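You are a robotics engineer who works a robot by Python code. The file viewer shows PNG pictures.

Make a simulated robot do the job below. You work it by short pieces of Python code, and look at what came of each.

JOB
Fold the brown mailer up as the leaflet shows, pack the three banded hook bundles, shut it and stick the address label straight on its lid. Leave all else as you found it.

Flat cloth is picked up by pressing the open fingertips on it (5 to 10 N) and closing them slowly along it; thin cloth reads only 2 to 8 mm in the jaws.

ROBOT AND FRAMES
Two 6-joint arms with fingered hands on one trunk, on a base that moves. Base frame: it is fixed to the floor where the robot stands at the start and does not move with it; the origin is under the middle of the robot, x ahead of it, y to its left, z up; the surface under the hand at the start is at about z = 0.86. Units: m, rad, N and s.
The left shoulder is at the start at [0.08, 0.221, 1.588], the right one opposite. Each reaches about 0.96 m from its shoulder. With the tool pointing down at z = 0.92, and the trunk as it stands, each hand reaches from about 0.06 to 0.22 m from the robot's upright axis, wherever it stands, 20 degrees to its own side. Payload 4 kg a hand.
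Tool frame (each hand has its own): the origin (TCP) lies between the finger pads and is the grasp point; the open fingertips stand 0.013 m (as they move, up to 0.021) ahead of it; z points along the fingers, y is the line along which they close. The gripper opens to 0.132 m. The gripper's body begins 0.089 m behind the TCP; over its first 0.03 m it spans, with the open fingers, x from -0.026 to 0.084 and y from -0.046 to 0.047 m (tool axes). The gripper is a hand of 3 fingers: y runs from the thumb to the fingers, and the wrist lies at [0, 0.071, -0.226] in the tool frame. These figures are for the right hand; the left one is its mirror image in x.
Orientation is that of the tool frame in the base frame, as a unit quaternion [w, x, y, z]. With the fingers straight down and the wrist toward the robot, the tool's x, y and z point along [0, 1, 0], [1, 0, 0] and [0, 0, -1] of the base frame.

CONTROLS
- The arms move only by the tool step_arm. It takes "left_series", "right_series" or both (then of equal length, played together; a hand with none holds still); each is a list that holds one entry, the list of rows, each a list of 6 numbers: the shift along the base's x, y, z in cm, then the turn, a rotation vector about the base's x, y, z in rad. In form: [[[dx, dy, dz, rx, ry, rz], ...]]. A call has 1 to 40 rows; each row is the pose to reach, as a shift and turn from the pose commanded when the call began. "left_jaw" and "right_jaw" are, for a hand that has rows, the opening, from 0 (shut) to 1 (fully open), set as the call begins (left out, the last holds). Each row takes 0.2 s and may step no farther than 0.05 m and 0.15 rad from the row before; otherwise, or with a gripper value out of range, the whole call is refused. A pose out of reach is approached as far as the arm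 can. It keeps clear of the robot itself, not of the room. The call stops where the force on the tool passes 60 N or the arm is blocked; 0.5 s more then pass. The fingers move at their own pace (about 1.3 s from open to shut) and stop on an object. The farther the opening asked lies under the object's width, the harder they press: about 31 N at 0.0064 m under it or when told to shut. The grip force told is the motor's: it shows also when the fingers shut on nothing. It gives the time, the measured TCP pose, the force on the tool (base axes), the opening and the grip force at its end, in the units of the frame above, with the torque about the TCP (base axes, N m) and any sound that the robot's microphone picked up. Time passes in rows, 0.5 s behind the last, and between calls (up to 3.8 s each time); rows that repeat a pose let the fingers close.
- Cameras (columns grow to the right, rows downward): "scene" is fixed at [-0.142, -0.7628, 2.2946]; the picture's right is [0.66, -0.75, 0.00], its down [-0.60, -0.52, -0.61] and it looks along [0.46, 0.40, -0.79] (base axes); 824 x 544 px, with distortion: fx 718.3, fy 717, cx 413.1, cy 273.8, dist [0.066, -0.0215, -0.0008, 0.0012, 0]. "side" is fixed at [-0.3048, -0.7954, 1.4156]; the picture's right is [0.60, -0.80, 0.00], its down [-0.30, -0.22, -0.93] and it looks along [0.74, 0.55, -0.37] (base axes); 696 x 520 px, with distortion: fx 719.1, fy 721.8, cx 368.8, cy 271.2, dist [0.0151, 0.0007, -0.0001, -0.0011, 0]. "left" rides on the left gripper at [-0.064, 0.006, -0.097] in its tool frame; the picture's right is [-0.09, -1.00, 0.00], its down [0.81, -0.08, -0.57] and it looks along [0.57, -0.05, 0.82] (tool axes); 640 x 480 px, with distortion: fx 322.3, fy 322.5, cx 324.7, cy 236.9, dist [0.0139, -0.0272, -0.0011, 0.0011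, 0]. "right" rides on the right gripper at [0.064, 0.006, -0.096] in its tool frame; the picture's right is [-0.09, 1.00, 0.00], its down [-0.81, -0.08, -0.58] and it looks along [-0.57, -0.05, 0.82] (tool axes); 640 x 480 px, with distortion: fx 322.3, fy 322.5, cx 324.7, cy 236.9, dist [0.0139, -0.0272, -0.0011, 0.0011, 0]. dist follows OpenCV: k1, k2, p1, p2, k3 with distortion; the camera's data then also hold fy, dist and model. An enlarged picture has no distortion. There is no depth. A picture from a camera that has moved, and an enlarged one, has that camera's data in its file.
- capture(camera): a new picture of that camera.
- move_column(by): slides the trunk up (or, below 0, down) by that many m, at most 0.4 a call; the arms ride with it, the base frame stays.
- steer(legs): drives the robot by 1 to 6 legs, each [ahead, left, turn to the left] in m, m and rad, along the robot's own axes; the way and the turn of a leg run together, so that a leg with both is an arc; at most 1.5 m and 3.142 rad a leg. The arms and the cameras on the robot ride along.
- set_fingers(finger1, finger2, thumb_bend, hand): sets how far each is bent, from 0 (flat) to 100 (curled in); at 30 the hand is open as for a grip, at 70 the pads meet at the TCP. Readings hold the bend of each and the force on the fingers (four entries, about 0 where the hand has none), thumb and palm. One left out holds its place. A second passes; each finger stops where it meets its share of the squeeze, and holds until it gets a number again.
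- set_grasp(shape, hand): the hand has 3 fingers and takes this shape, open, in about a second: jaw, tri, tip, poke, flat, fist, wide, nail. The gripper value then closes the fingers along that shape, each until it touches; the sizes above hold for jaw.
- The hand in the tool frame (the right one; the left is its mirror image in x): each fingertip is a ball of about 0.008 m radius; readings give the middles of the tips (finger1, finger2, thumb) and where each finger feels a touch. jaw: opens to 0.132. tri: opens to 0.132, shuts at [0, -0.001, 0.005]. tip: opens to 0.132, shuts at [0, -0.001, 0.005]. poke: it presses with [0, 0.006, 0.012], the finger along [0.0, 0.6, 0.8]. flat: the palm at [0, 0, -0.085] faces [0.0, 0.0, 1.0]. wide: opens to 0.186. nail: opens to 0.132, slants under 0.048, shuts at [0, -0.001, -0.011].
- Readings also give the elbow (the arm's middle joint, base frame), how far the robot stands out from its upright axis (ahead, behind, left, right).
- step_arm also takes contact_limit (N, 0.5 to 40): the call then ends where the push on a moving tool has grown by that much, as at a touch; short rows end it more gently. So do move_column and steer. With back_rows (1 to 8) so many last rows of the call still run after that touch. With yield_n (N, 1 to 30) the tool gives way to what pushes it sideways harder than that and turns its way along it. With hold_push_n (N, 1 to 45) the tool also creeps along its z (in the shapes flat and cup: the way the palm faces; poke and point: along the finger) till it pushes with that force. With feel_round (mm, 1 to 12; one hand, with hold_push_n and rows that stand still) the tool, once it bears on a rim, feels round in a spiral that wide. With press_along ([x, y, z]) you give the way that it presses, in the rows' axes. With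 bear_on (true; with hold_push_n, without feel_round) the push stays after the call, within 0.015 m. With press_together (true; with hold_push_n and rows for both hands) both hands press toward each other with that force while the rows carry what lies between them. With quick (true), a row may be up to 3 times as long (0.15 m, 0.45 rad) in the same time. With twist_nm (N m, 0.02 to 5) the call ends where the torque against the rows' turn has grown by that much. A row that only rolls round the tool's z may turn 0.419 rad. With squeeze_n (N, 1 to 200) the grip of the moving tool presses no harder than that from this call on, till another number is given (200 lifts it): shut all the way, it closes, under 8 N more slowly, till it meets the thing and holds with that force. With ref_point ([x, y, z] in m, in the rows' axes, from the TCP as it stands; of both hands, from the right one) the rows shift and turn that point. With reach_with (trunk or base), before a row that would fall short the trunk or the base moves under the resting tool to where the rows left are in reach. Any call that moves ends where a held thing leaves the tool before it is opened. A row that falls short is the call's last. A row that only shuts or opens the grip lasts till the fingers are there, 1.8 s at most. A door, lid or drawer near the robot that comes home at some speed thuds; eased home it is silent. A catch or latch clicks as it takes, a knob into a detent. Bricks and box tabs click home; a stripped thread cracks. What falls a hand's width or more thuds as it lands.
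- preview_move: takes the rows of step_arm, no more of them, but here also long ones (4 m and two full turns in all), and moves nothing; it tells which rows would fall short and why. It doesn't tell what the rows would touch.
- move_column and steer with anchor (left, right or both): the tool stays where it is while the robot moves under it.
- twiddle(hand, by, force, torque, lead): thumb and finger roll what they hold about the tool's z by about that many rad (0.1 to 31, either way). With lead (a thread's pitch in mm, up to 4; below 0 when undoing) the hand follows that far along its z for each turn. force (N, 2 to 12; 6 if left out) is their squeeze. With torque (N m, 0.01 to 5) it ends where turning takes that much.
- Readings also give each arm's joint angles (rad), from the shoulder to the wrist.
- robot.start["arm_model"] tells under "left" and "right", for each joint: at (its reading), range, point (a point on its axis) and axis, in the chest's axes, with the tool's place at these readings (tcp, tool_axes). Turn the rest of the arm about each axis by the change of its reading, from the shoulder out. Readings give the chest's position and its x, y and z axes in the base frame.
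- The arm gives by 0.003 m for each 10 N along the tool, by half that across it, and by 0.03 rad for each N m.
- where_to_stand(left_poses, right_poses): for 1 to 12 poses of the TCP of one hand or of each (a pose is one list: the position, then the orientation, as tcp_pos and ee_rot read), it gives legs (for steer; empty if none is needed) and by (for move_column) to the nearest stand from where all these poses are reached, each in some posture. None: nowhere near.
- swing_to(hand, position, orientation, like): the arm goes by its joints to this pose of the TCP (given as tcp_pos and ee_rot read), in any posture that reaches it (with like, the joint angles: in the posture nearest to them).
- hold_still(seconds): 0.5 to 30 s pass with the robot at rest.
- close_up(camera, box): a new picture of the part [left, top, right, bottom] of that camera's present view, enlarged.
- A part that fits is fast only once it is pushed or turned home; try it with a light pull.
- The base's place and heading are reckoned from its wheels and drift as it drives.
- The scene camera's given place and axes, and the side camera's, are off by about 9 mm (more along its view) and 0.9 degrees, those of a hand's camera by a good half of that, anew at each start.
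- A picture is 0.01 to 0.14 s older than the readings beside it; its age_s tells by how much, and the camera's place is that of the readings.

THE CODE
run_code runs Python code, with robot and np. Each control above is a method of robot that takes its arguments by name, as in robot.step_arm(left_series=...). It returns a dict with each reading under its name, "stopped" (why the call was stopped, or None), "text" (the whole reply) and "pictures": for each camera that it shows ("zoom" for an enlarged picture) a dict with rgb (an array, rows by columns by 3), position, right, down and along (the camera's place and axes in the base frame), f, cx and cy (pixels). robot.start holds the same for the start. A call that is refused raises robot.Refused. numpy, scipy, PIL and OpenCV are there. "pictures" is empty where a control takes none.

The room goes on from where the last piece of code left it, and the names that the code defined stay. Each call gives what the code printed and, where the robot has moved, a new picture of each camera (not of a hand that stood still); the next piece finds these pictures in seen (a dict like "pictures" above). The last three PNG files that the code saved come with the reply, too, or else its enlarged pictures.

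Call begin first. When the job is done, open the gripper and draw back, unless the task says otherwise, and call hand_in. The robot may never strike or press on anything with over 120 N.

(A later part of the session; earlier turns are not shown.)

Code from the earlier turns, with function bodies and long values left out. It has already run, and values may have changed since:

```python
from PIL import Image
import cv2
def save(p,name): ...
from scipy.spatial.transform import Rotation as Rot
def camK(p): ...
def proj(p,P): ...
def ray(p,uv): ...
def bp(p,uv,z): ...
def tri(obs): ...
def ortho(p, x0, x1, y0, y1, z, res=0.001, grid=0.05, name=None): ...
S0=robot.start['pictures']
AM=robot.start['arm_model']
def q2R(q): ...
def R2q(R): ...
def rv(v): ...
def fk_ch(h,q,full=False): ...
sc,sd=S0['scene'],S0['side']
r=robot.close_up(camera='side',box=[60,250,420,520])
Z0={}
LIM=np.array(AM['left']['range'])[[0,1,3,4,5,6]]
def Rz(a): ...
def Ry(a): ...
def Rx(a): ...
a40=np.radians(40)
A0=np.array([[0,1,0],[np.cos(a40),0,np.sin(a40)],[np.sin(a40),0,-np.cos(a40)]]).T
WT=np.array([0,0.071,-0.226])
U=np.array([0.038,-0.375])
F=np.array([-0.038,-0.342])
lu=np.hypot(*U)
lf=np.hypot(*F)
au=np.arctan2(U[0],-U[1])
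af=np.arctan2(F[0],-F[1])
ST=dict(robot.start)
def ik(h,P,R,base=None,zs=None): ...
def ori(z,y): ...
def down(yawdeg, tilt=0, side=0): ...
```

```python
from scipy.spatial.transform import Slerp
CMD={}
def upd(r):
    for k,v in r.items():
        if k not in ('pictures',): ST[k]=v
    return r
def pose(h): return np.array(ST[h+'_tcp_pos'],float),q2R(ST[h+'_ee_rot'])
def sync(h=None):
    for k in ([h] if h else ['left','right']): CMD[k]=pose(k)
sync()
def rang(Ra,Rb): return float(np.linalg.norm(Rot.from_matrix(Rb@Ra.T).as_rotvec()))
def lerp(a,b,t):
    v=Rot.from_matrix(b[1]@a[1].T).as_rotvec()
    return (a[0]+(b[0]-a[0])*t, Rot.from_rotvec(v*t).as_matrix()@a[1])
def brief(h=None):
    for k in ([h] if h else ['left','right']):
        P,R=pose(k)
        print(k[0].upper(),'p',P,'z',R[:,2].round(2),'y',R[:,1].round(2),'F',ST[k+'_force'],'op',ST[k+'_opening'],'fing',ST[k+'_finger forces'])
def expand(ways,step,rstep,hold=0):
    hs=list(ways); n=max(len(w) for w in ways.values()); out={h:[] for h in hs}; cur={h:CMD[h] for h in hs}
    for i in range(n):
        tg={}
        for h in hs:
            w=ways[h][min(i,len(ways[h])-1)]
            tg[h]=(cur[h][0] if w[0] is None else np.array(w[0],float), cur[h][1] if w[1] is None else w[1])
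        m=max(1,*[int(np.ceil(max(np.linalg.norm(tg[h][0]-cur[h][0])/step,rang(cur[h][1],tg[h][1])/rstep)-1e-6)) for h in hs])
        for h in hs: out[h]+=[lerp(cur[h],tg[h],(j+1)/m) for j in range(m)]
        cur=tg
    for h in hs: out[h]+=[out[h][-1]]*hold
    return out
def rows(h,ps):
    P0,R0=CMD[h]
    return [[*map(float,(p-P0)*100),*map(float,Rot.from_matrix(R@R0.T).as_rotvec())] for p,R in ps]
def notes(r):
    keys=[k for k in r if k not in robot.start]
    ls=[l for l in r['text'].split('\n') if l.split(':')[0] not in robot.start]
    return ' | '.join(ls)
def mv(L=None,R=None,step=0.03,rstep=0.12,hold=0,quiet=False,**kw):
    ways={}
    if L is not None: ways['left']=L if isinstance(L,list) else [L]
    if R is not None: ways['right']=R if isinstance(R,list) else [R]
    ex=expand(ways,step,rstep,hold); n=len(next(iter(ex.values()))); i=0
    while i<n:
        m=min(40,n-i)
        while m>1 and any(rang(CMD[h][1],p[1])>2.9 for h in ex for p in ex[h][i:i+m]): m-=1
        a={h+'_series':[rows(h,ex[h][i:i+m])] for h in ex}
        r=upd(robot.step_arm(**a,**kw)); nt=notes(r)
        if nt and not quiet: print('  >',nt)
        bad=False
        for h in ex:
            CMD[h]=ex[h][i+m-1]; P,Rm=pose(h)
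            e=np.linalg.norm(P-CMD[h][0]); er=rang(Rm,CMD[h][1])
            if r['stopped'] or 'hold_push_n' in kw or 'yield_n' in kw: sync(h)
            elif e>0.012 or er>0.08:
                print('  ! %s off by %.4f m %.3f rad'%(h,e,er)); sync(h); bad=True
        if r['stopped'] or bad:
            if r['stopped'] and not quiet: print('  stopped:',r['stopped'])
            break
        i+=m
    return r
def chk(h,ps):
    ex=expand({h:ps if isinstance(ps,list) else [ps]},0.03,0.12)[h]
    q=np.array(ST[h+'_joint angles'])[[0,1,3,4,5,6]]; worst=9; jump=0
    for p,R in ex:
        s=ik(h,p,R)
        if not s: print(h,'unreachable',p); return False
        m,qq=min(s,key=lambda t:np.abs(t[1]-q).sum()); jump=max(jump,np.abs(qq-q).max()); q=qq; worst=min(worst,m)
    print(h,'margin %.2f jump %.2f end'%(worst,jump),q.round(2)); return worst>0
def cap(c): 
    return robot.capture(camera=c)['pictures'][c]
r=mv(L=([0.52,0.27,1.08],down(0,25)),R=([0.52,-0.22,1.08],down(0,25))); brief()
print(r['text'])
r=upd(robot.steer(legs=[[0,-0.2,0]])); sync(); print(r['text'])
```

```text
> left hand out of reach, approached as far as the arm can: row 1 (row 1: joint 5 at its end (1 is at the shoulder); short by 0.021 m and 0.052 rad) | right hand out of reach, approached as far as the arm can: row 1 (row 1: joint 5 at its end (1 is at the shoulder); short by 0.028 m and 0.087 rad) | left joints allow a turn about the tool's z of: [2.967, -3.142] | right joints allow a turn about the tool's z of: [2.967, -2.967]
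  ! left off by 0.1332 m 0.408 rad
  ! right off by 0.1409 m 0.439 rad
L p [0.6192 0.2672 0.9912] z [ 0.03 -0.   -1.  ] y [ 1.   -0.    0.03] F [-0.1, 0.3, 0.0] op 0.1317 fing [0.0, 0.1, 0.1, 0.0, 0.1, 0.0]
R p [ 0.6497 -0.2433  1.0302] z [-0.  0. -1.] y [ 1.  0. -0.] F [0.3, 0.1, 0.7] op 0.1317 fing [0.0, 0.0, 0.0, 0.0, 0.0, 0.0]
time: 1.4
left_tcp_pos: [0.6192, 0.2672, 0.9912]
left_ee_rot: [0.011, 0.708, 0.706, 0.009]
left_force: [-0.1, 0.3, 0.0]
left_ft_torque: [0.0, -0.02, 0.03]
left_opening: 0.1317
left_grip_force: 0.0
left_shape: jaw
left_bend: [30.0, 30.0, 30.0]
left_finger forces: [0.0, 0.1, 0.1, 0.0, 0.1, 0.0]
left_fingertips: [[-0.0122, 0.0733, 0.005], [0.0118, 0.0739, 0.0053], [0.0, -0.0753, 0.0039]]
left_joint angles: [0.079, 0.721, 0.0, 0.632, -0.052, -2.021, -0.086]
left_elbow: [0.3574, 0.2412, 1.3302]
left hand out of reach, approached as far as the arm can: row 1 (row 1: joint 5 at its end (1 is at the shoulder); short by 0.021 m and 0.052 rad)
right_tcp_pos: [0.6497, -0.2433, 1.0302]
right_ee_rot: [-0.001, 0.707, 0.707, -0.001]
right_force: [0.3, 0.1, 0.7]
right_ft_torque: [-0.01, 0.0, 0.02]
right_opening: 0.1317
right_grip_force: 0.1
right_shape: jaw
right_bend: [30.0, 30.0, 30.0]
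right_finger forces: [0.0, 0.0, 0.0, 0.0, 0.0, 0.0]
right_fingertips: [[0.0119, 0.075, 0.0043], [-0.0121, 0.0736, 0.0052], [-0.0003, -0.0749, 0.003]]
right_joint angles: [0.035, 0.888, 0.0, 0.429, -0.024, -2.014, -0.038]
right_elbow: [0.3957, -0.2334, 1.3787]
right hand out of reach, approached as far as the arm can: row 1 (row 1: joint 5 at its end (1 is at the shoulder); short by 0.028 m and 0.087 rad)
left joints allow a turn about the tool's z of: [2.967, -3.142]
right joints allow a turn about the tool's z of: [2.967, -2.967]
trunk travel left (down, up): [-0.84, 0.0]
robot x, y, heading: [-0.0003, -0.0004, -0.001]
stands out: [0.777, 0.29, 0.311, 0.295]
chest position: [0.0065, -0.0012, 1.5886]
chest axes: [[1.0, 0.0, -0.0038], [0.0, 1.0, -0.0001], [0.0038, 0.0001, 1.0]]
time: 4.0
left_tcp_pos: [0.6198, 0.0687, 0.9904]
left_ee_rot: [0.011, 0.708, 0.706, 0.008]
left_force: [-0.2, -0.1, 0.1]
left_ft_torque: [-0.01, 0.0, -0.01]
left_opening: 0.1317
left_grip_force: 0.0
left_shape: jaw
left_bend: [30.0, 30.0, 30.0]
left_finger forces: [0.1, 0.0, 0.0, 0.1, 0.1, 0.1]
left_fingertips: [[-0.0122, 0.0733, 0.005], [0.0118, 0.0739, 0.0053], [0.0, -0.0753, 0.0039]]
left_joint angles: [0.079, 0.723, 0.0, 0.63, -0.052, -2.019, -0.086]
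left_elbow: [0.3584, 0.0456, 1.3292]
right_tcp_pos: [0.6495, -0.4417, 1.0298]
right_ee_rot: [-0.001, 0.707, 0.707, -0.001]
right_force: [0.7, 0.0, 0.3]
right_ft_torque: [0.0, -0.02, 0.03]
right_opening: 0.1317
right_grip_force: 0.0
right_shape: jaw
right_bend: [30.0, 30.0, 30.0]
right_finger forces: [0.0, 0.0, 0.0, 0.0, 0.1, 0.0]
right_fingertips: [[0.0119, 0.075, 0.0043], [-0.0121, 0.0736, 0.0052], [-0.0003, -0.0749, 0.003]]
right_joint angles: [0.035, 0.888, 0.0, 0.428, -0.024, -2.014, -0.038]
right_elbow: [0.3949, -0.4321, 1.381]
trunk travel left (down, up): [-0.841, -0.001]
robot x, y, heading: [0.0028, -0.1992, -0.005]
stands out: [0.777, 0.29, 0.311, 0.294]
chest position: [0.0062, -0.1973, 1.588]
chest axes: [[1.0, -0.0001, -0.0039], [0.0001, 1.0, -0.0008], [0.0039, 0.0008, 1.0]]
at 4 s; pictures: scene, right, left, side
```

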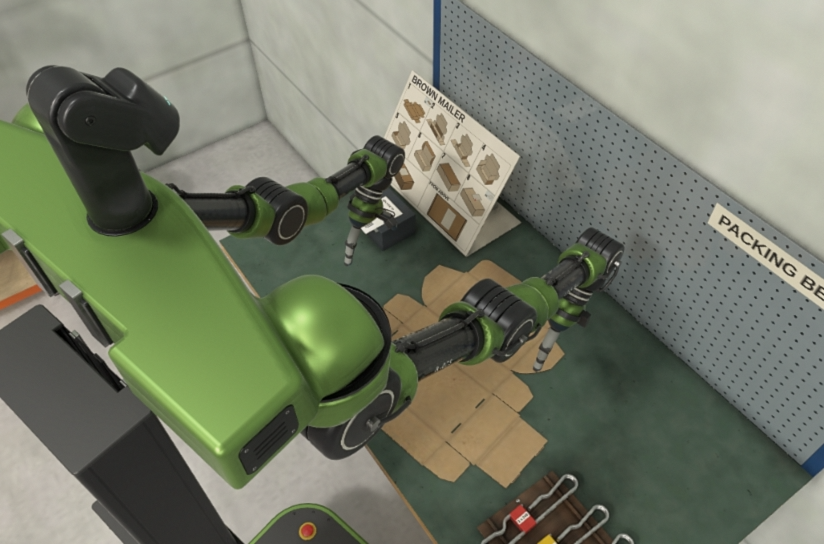

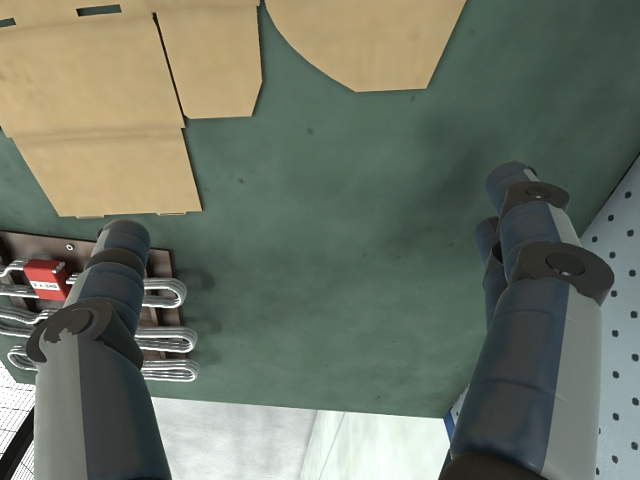

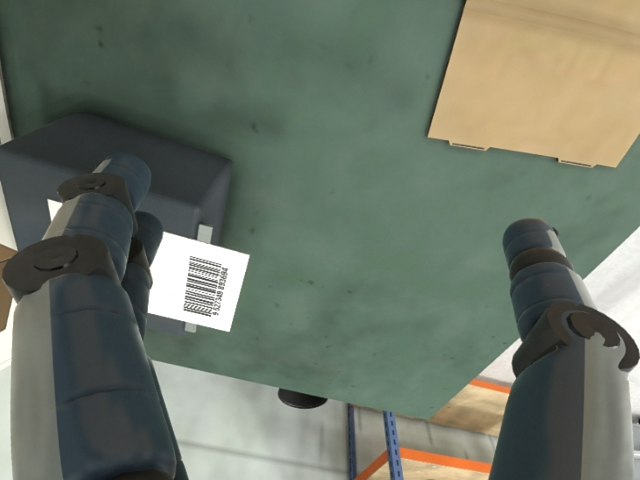

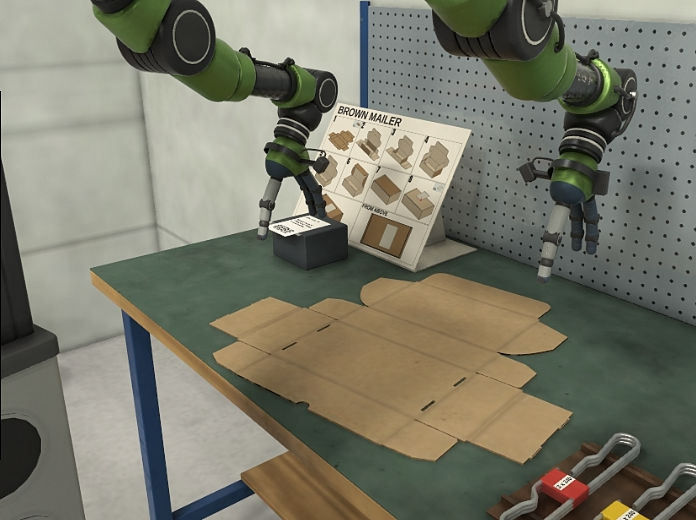

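```python
OBS=[]
r=robot.close_up(camera='side',box=[350,160,460,265]); save(r['pictures']['zoom'],'a.png')
r=robot.close_up(camera='scene',box=[415,165,505,250]); save(r['pictures']['zoom'],'b.png')
class Halt(Exception): pass
def go(L=None,R=None,check=True,**kw):
    if check:
        for h,w in (('left',L),('right',R)):
            if w is not None and not chk(h,w): raise Halt('ik')
    r=mv(L,R,**kw)
    if r['stopped'] and 'contact_limit' not in kw: raise Halt(r['stopped'])
    if 'out of reach' in r['text']: raise Halt('reach')
    return r
def chk(h,ps,verbose=False):
    ex=expand({h:ps if isinstance(ps,list) else [ps]},0.03,0.12)[h]
    q=np.array(ST[h+'_joint angles'])[[0,1,3,4,5,6]]; worst=9; jump=0; wq=None
    for p,R in ex:
        s=ik(h,p,R)
        if not s: print(h,'unreachable',p); return False
        m,qq=min(s,key=lambda t:np.abs(t[1]-q).sum()); jump=max(jump,np.abs(qq-q).max()); q=qq
        if m<worst: worst=m; wq=qq
    if verbose or worst<0.03 or jump>0.6: print(h,'margin %.2f jump %.2f worst'%(worst,jump),wq.round(2),'end',q.round(2))
    return worst>-0.01 and jump<1.5
for h,y in (('left',0.04),('right',-0.42)):
    P=pose(h)[0]
    for tilt in (20,35,50):
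        chk(h,[(P+[0.02,0,0.0],down(0,20)),([0.55,y,1.03],down(0,tilt))],True)
    for yw in (-150,-120,-90,-60,0,60,90,120,150):
        print(h,yw,[round(ik(h,[0.45,y,z],down(yw,0))[0][0],2) for z in (0.9,1.0,1.1)])
```

```text
left margin -0.13 jump 0.18 worst [ 0.05  0.21  1.59 -0.02 -2.14 -0.05] end [ 0.05  0.21  1.59 -0.02 -2.14 -0.05]
left margin 0.01 jump 0.22 worst [ 0.09  0.63  0.81 -0.05 -2.   -0.09] end [ 0.05  0.04  1.76 -0.   -1.89 -0.05]
left margin 0.01 jump 0.23 worst [ 0.09  0.63  0.81 -0.05 -2.   -0.09] end [ 0.06 -0.11  1.85  0.01 -1.56 -0.05]
left -150 [0.64, 0.5, 0.38]
left -120 [0.79, 0.56, 0.32]
left -90 [0.46, 0.23, 0.01]
left -60 [0.18, -0.07, -0.29]
left 0 [-0.07, -0.38, -0.66]
left 60 [0.14, -0.12, -0.34]
left 90 [0.4, 0.17, -0.05]
left 120 [0.73, 0.5, 0.27]
left 150 [0.78, 0.62, 0.4]
right margin -0.13 jump 0.27 worst [-0.01  0.21  1.58  0.   -2.14  0.  ] end [-0.01  0.21  1.58  0.   -2.14  0.  ]
right margin -0.03 jump 0.27 worst [ 0.03  0.75  0.7  -0.02 -2.04 -0.04] end [-0.01  0.05  1.75  0.   -1.89  0.  ]
right margin -0.03 jump 0.27 worst [ 0.03  0.75  0.7  -0.02 -2.04 -0.04] end [-0.01 -0.11  1.84 -0.   -1.56  0.  ]
right -150 [0.71, 0.56, 0.4]
right -120 [0.76, 0.53, 0.3]
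right -90 [0.43, 0.2, -0.02]
right -60 [0.16, -0.09, -0.31]
right 0 [-0.07, -0.38, -0.66]
right 60 [0.16, -0.09, -0.31]
right 90 [0.43, 0.2, -0.02]
right 120 [0.76, 0.53, 0.29]
right 150 [0.71, 0.56, 0.4]
at 4 s; pictures: a.png, b.png
```

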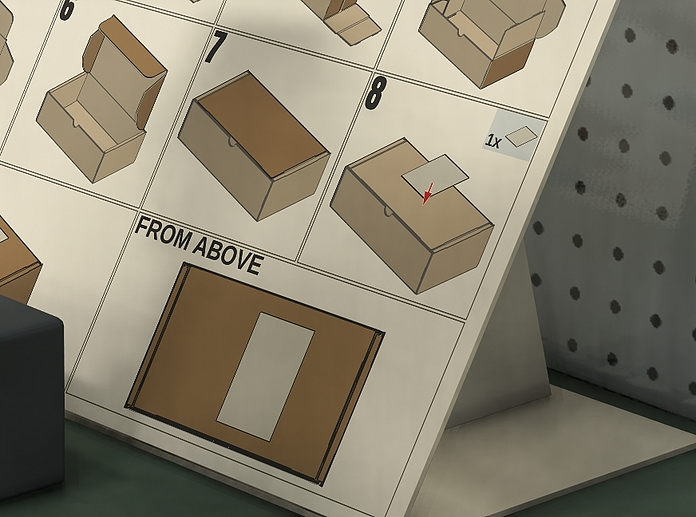

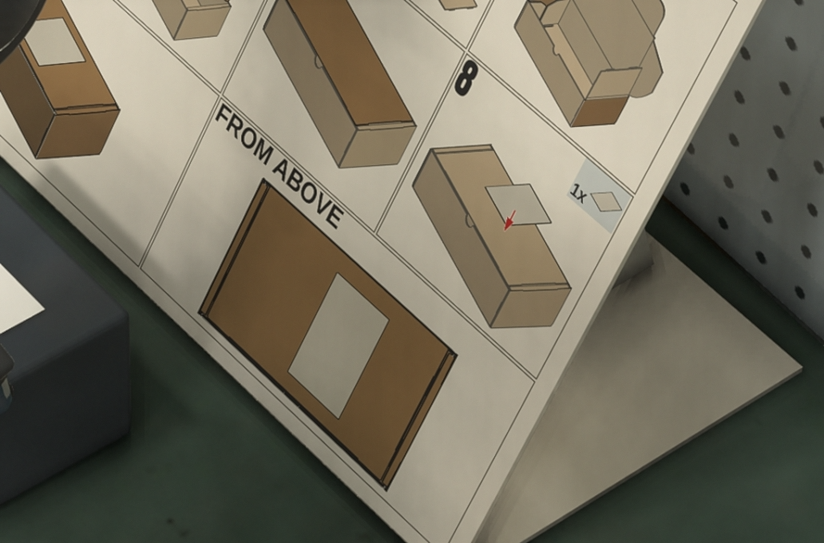

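```python
LEAF=[r['pictures']['zoom']]
PL,PR=pose('left')[0],pose('right')[0]
go(L=[(PL+[0,-0.01,0.0],down(0,25)),([0.55,0.04,1.02],down(0,45))],R=[(PR+[0,0,-0.012],down(0,25)),([0.55,-0.44,1.02],down(0,45))],check=False); brief()
wl=[([0.52,0.02,1.02],down(-60,25)),([0.48,0.02,1.05],down(-120,0))]
wr=[([0.52,-0.42,1.02],down(60,25)),([0.48,-0.42,1.05],down(120,0))]
chk('left',wl,True); chk('right',wr,True)
go(L=wl,R=wr); brief()
```

```text
> left hand out of reach, approached as far as the arm can: row 1 (row 1: joint 5 at its end (1 is at the shoulder); short by 0.003 m and 0.087 rad) | right hand out of reach, approached as far as the arm can: row 1 (row 1: joint 5 at its end (1 is at the shoulder); short by 0.002 m and 0.105 rad) | left joints allow a turn about the tool's z of: [2.967, -3.142] | right joints allow a turn about the tool's z of: [2.967, -2.967]
  ! left off by 0.0808 m 0.742 rad
  ! right off by 0.0998 m 0.778 rad
Traceback (most recent call last):
  File "code10", line 4, in <module>
    go(L=[(PL+[0,-0.01,0.0],down(0,25)),([0.55,0.04,1.02],down(0,45))],R=[(PR+[0,0,-0.012],down(0,25)),([0.55,-0.44,1.02],down(0,45))],check=False); brief()
    ~~^^^^^^^^^^^^^^^^^^^^^^^^^^^^^^^^^^^^^^^^^^^^^^^^^^^^^^^^^^^^^^^^^^^^^^^^^^^^^^^^^^^^^^^^^^^^^^^^^^^^^^^^^^^^^^^^^^^^^^^^^^^^^^^^^^^^^^^^^^^^^
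  File "code9", line 12, in go
    if 'out of reach' in r['text']: raise Halt('reach')
                                    ^^^^^^^^^^^^^^^^^^^
Halt: reach
at 5 s; pictures: scene, side
```

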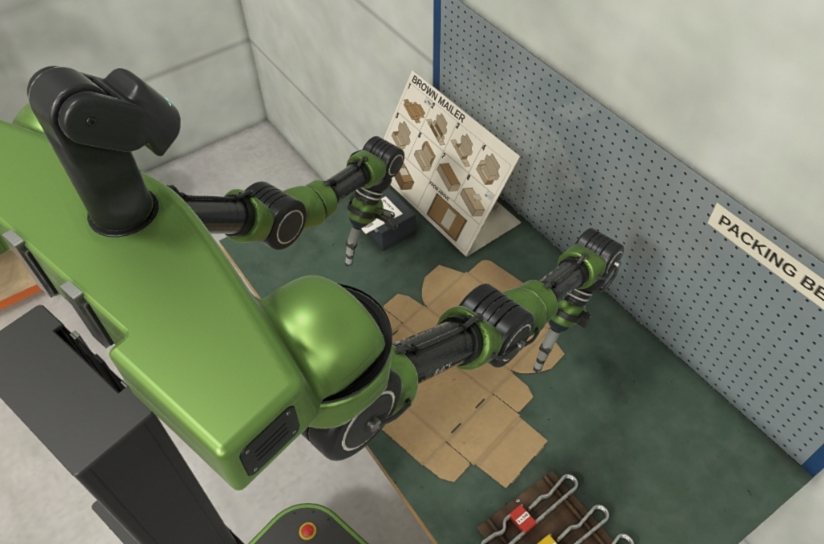

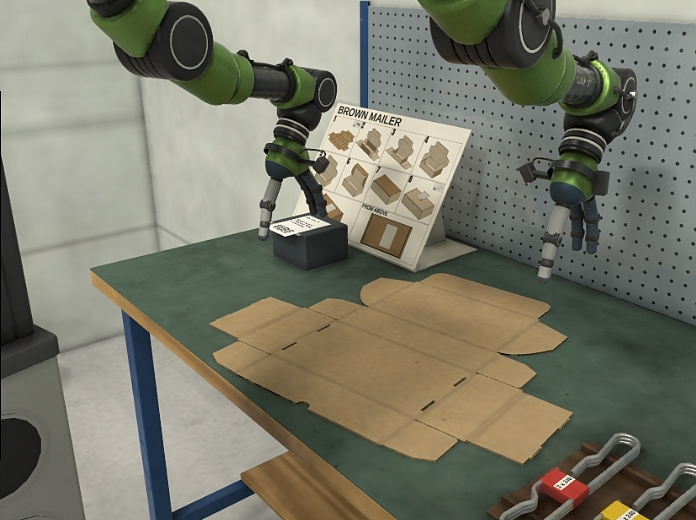

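```python
def fk(h,q,base=None,zs=None):
    s=1 if h=='left' else -1
    b=np.array(ST['robot x, y, heading'] if base is None else base,float); zs=ST['chest position'][2] if zs is None else zs
    R1=Rz(s*q[0])@Ry(-q[1]); R2=R1@Ry(-q[2])
    E=np.array([0.08,0.221*s,zs])+R1@[U[0],0,U[1]]; W=E+R2@[F[0],0,F[1]]
    R=R2@Rz(s*q[3])@Ry(-q[4])@Rz(s*q[5])@A0
    Rb=Rz(b[2]); o=np.array([b[0],b[1],0])
    return Rb@(W-R@WT)+o,Rb@R,Rb@E+o,Rb@W+o
def qnow(h): return np.array(ST[h+'_joint angles'])[[0,1,3,4,5,6]]
def jpath(h,P,R,n=16,q0=None,show=True):
    q0=qnow(h) if q0 is None else q0
    s=[t for t in ik(h,P,R) if t[0]>0]
    if not s: raise Halt('no ik %s'%ik(h,P,R))
    m,q1=min(s,key=lambda t:np.abs(t[1]-q0).sum())
    ps=[fk(h,q0+(q1-q0)*t)[:2] for t in np.linspace(0,1,n+1)[1:]]
    if show:
        pts=np.array([[p+Rr@v for v in ([0,0.08,0.01],[0,-0.08,0.01])] for p,Rr in ps]).reshape(-1,3)
        print(h,'tips min',pts.min(0),'max',pts.max(0),'q',q1.round(2))
    return ps
for h in ('left','right'): print(fk(h,qnow(h))[0],pose(h)[0],ST['chest position'])
wl=jpath('left',[0.56,0.02,1.03],down(0,45)); wr=jpath('right',[0.56,-0.43,1.03],down(0,45))
print(np.array([w[0] for w in wl]))
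go(L=wl[1:],R=wr[1:],check=False); brief()
```

```text
[0.6207 0.065  0.9929] [0.6201 0.0676 0.9909] [0.0054, -0.2002, 1.5881]
[ 0.6465 -0.446   1.0316] [ 0.6493 -0.4427  1.0298] [0.0054, -0.2002, 1.5881]
left tips min [0.5105 0.02   0.9302] max [0.7024 0.0626 1.0795] q [ 0.   -0.04  1.8  -0.   -1.68  0.  ]
right tips min [ 0.5105 -0.4456  0.9357] max [ 0.7291 -0.43    1.0795] q [ 0.02 -0.03  1.8   0.   -1.68 -0.03]
[[0.6215 0.0622 0.9862]
 [0.6217 0.0594 0.9806]
 [0.6213 0.0565 0.9762]
 [0.6202 0.0536 0.9729]
 [0.6185 0.0507 0.9709]
 [0.6162 0.0478 0.97  ]
 [0.6132 0.0448 0.9704]
 [0.6096 0.0419 0.972 ]
 [0.6054 0.039  0.9749]
 [0.6006 0.0361 0.979 ]
 [0.5952 0.0333 0.9844]
 [0.5893 0.0305 0.991 ]
 [0.5827 0.0278 0.9989]
 [0.5757 0.0251 1.008 ]
 [0.5681 0.0225 1.0184]
 [0.56   0.02   1.03  ]]
  > left joints allow a turn about the tool's z of: [2.967, -2.967] | right joints allow a turn about the tool's z of: [2.967, -2.967]
L p [0.5577 0.0219 1.0312] z [ 0.71  0.01 -0.71] y [ 0.71 -0.    0.71] F [1.0, 0.3, 0.2] op 0.1317 fing [0.0, 0.1, 0.0, 0.0, 0.0, 0.0]
R p [ 0.5571 -0.4294  1.0303] z [ 0.71 -0.   -0.71] y [ 0.71 -0.    0.71] F [-0.2, 0.7, -0.4] op 0.1317 fing [0.0, 0.0, 0.1, 0.0, 0.1, 0.1]
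at 10 s; pictures: scene, right, left, side
```

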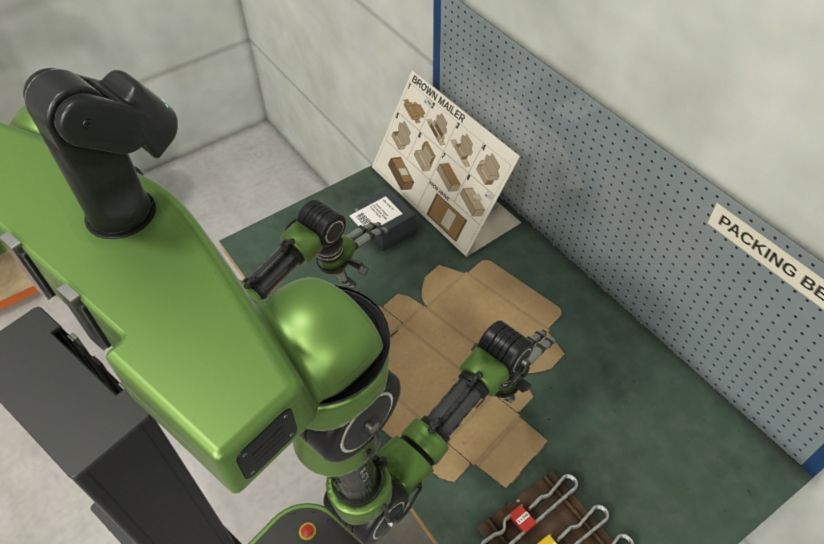

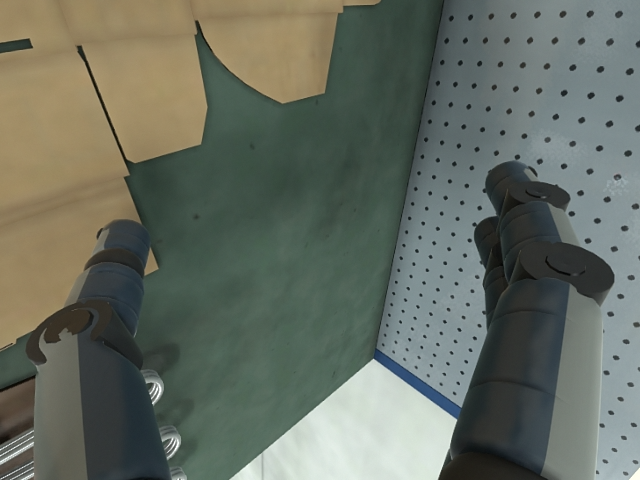

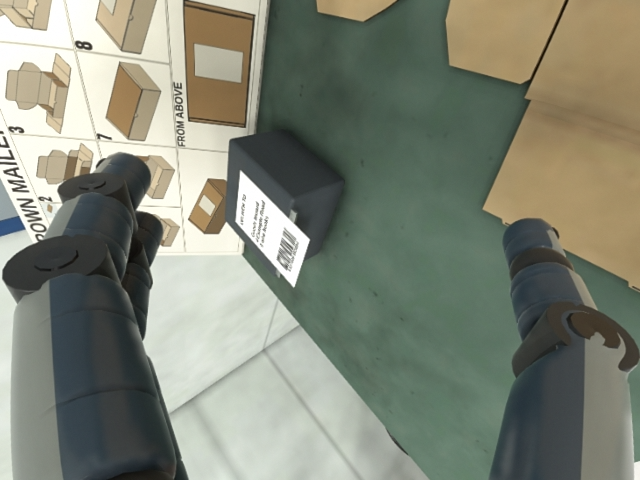

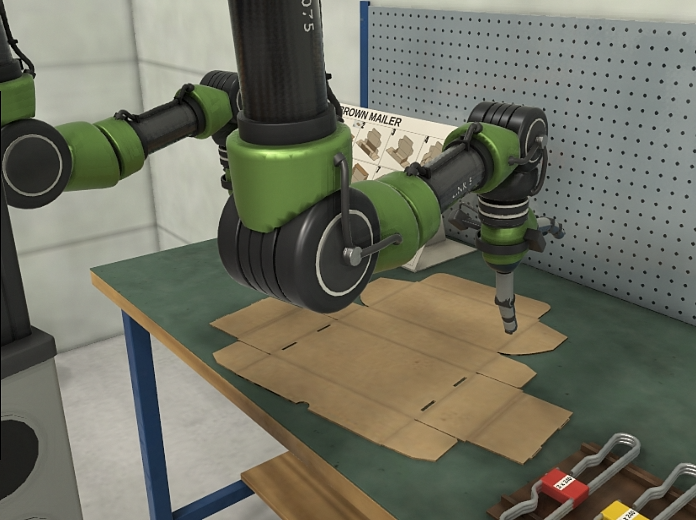

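```python
import pickle
def snap(h):
    p=dict(cap(h)); 
    if h in ('left','right'): p['tcp']=pose(h)
    p['cam']=h
    return p
def jgo(L=None,R=None,n=16,show=False,**kw):
    wl=jpath('left',*L,n=n,show=show) if L is not None else None
    wr=jpath('right',*R,n=n,show=show) if R is not None else None
    for w in (wl,wr):
        if w:
            zmin=min((p+Rr@np.array(v))[2] for p,Rr in w for v in ([0,0.08,0.01],[0,-0.08,0.01]))
            if zmin<kw.get('zmin',0.90): raise Halt('low %.3f'%zmin)
    kw.pop('zmin',None)
    if wl: wl[-1]=(np.array(L[0],float),L[1])
    if wr: wr[-1]=(np.array(R[0],float),R[1])
    return go(L=wl,R=wr,check=False,step=0.045,rstep=0.14,quiet=True,**kw)
CAL=[]
jgo(L=([0.48,0.0,1.08],down(-110,0)),R=([0.48,-0.42,1.08],down(110,0)),show=True,hold=2)
CAL+=[snap('left'),snap('right')]
jgo(L=([0.50,-0.02,1.12],down(-170,-15)),R=([0.50,-0.42,1.12],down(170,-15)),show=True,hold=2)
CAL+=[snap('left'),snap('right')]
brief(); print(ST['left_joint angles'],ST['right_joint angles'])
save(CAL[0],'a.png'); save(CAL[1],'b.png')
```

```text
left tips min [ 0.4526 -0.1027  0.9722] max [0.6251 0.0752 1.0892] q [-0.23  0.03  1.92 -0.71 -1.79 -1.9 ]
right tips min [ 0.4526 -0.4952  0.9723] max [ 0.622  -0.3152  1.0897] q [-0.18  0.03  1.92 -0.7  -1.75 -1.94]
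left tips min [ 0.4195 -0.0754  1.0716] max [0.5786 0.0702 1.131 ] q [-0.21 -0.18  2.18 -0.36 -1.1  -2.74]
right tips min [ 0.4161 -0.495   1.0706] max [ 0.5786 -0.349   1.131 ] q [-0.08 -0.19  2.19 -0.24 -1.06 -2.88]
L p [ 0.4995 -0.0197  1.1201] z [ 0.25  0.04 -0.97] y [-0.95 -0.17 -0.25] F [0.4, -0.4, 0.3] op 0.1317 fing [0.0, 0.1, 0.0, 0.0, 0.0, 0.1]
R p [ 0.4966 -0.4195  1.1222] z [ 0.25 -0.04 -0.97] y [-0.95  0.17 -0.25] F [1.1, 0.3, 0.6] op 0.1317 fing [0.0, 0.0, 0.1, 0.0, 0.0, 0.0]
[-0.209, -0.171, 0.0, 2.175, -0.347, -1.11, -2.752] [-0.077, -0.19, 0.0, 2.196, -0.232, -1.073, -2.883]
at 18 s; pictures: scene, right, left, side, a.png, b.png
```

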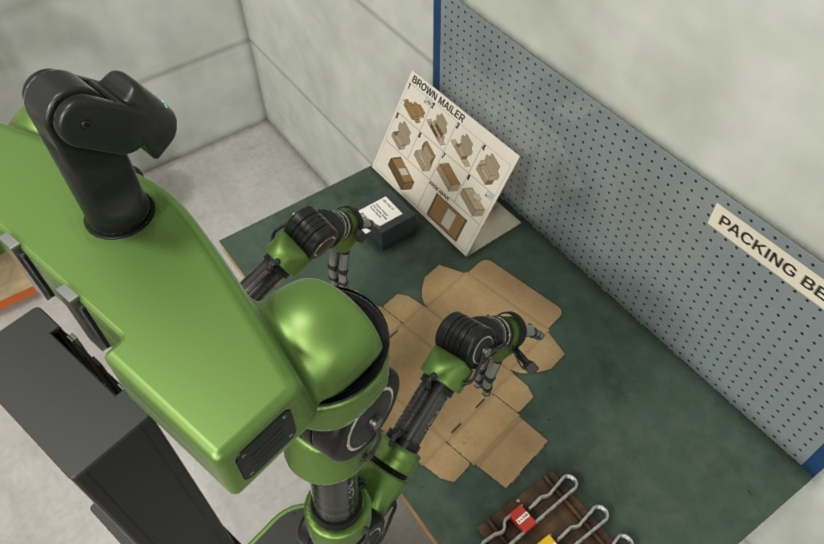

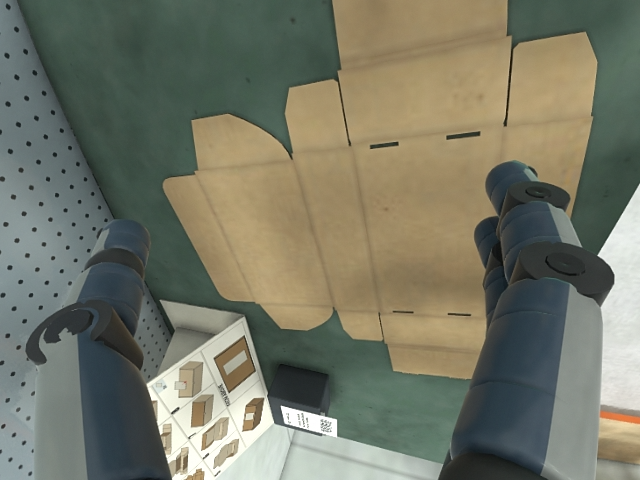

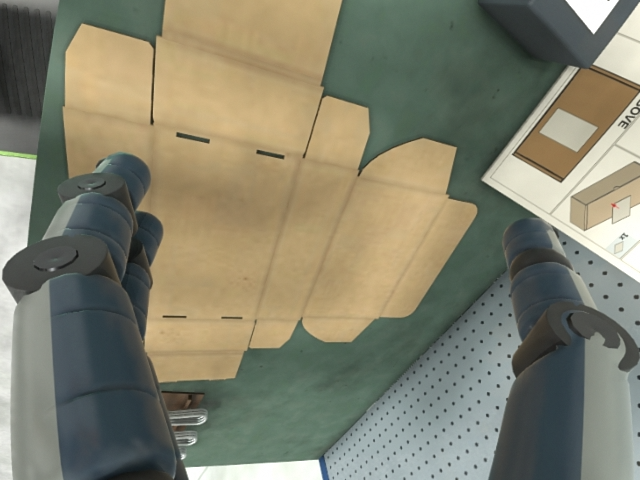

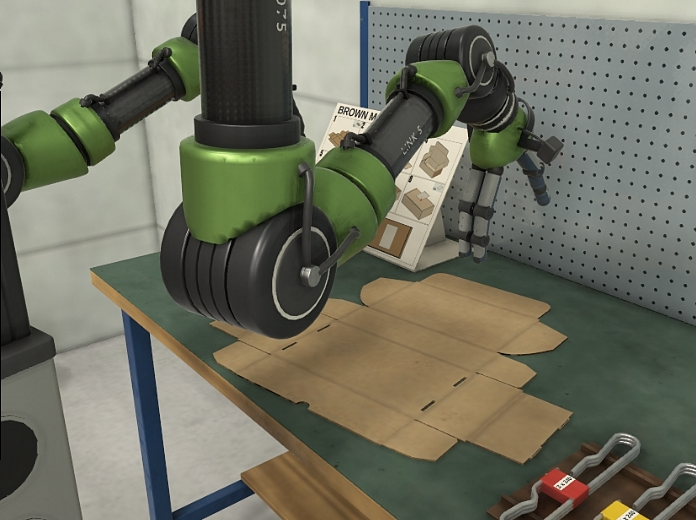

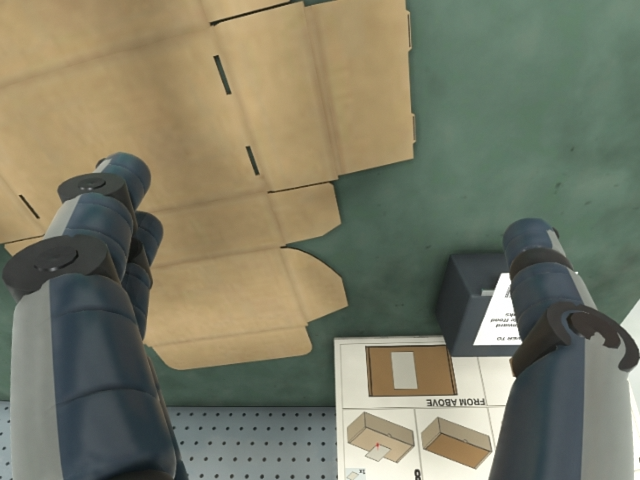

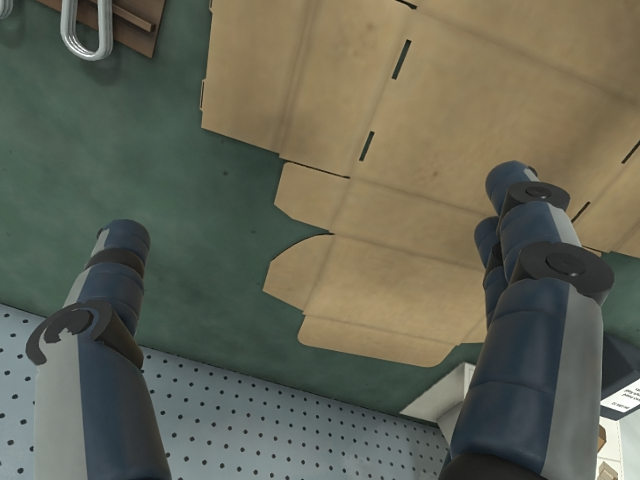

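```python
views=[(([0.47,-0.05,1.00],down(-165,0)),([0.47,-0.39,1.00],down(165,0))),
       (([0.42,-0.07,0.97],down(-95,0)),([0.42,-0.37,0.97],down(95,0))),
       (([0.60,-0.07,1.02],down(-100,0,0)),([0.60,-0.37,1.02],down(100,0,0))),
       (([0.52,-0.08,1.0],down(-30,25)),([0.52,-0.36,1.0],down(30,25))),
       (([0.50,-0.06,1.0],down(60,10)),([0.50,-0.38,1.0],down(-60,10))),
       (([0.52,-0.06,1.05],down(115,0)),([0.52,-0.38,1.05],down(-115,0)))]
for a,b in views:
    jgo(L=a,R=b,show=True,hold=3)
    CAL+=[snap('left'),snap('right')]
def sheet(ps,name,cols=3,sc=0.6):
    ims=[cv2.resize(np.asarray(p['rgb'] if isinstance(p,dict) else p).astype(np.uint8),(int(640*sc),int(480*sc)),interpolation=cv2.INTER_AREA) for p in ps]
    while len(ims)%cols: ims.append(ims[0]*0)
    Image.fromarray(np.vstack([np.hstack(ims[i:i+cols]) for i in range(0,len(ims),cols)])).save(name)
sheet(CAL[4:],'a.png',4,0.55)
```

```text
left tips min [ 0.3927 -0.0707  0.99  ] max [ 0.5792 -0.0096  1.122 ] q [-0.27 -0.14  1.86 -0.37 -1.13 -2.55]
right tips min [ 0.3927 -0.4342  0.99  ] max [ 0.5765 -0.3693  1.124 ] q [-0.16 -0.16  1.88 -0.3  -1.09 -2.68]
left tips min [ 0.3784 -0.152   0.953 ] max [0.5414 0.0097 0.9894] q [-0.45 -0.04  1.67 -0.67 -1.86 -1.32]
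right tips min [ 0.3749 -0.4497  0.9526] max [ 0.5364 -0.2881  0.9903] q [-0.36 -0.07  1.71 -0.69 -1.79 -1.41]
left tips min [ 0.4239 -0.1578  0.9612] max [0.6139 0.0088 1.01  ] q [-0.3   0.41  1.23 -0.7  -1.71 -1.51]
right tips min [ 0.4213 -0.4499  0.9622] max [ 0.6139 -0.2854  1.01  ] q [-0.24  0.39  1.27 -0.7  -1.67 -1.58]
left tips min [ 0.4609 -0.164   0.9571] max [0.6049 0.0036 1.0247] q [-0.2   0.1   1.63 -0.09 -1.98 -0.34]
right tips min [ 0.4609 -0.4481  0.9571] max [ 0.6015 -0.2802  1.0247] q [-0.11  0.09  1.64 -0.11 -1.97 -0.45]
left tips min [ 0.4615 -0.1267  0.9577] max [0.6133 0.0097 1.0297] q [-0.12  0.14  1.57  0.51 -1.89  1.29]
right tips min [ 0.4604 -0.4497  0.9583] max [ 0.6117 -0.3133  1.0302] q [-0.04  0.14  1.58  0.49 -1.94  1.21]
left tips min [ 0.4678 -0.1325  0.9807] max [0.5538 0.027  1.04  ] q [-0.04  0.08  1.77  0.61 -1.5   2.11]
right tips min [ 0.4651 -0.4695  0.9806] max [ 0.5538 -0.3075  1.04  ] q [ 0.05  0.08  1.76  0.64 -1.55  2.04]
at 43 s; pictures: scene, right, left, side, a.png
```

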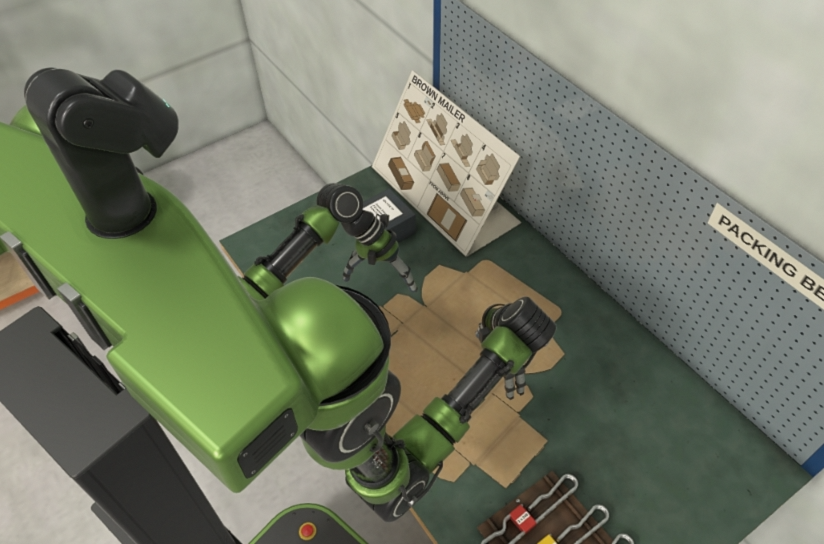

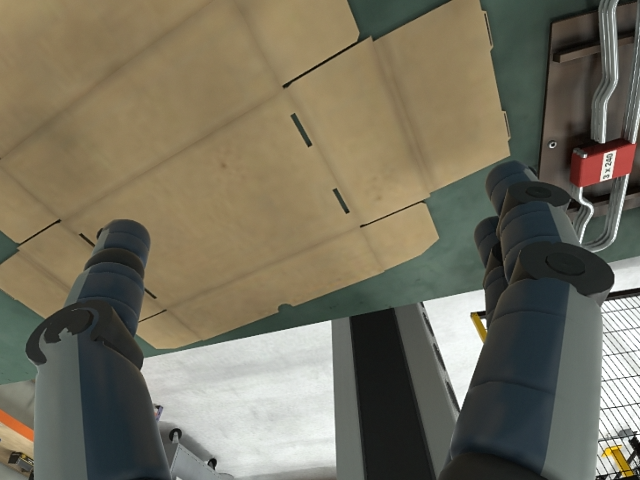

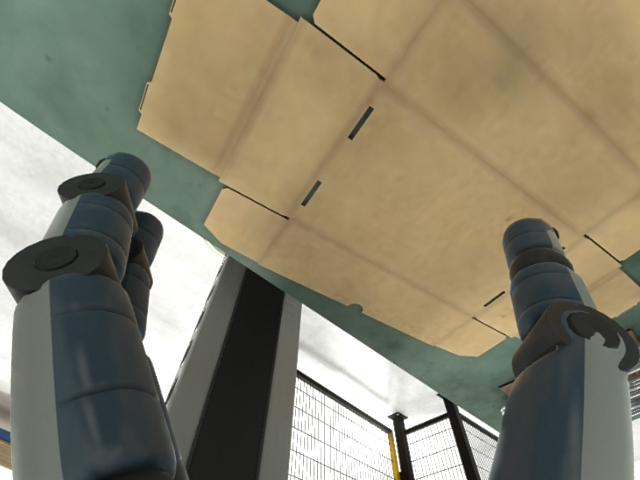

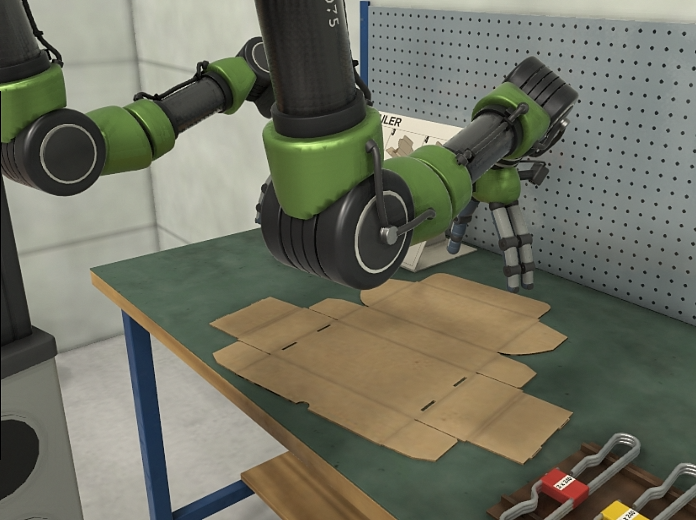

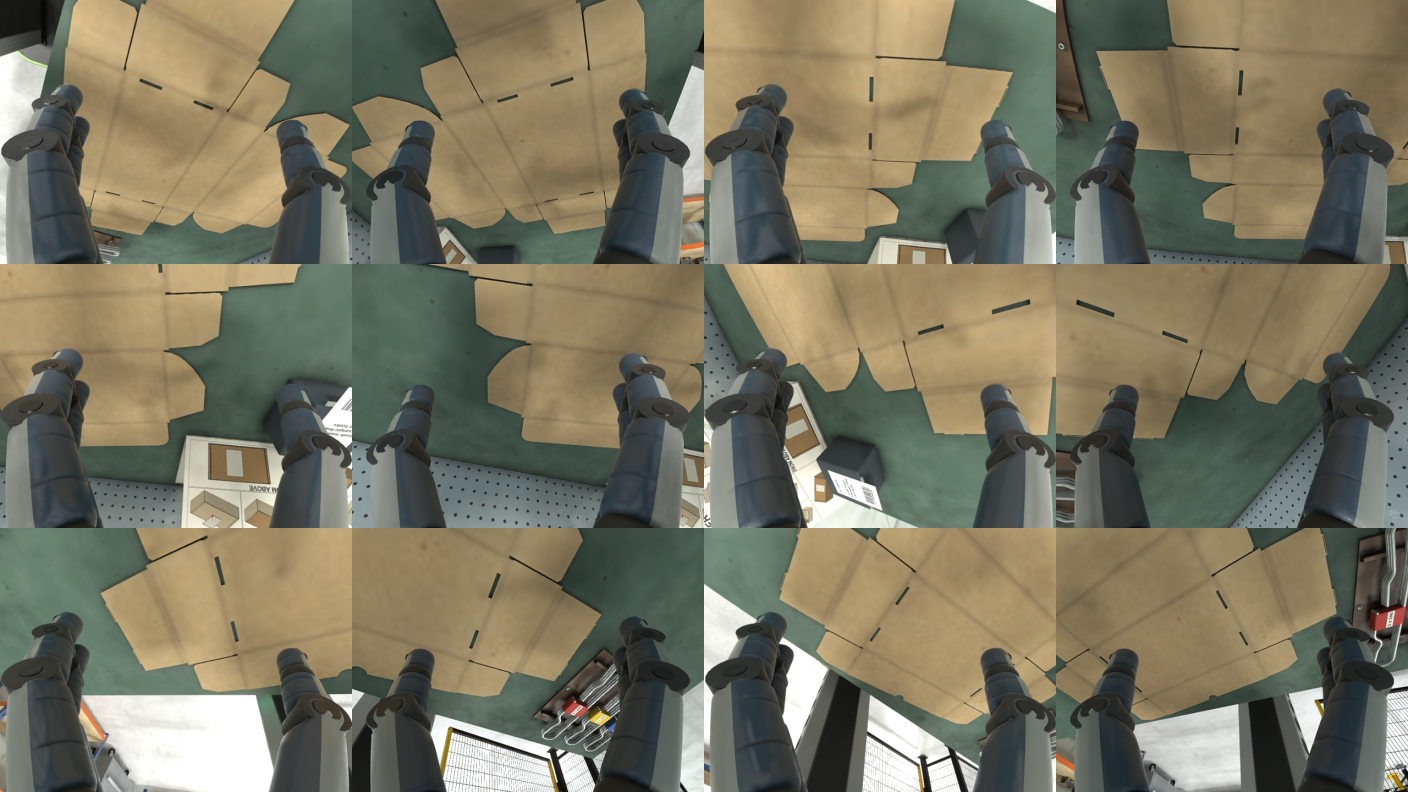

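```python
pickle.dump(CAL,open('cal.pkl','wb'))
ortho(CAL[2],0.28,0.92,-0.58,0.14,0.863,res=0.0007,name='a.png')
ortho(CAL[3],0.28,0.92,-0.58,0.14,0.863,res=0.0007,name='b.png')
for p in CAL[:4]:
    P,R=p['tcp']; print(R.T@(p['position']-P), R.T@p['along'], R.T@p['right'])
```

```text
[-0.0649  0.0058 -0.0957] [ 0.5719 -0.0516  0.8188] [-0.0899 -0.996   0.    ]
[ 0.064   0.0066 -0.0965] [-0.5725 -0.0546  0.8181] [-0.0926  0.9956  0.0018]
[-0.0647  0.0065 -0.0969] [ 0.5734 -0.0537  0.8175] [-0.0916 -0.9958 -0.0012]
[ 0.0646  0.0055 -0.0949] [-0.5722 -0.0536  0.8183] [-0.0925  0.9957  0.0005]
at 43 s; pictures: a.png, b.png
```

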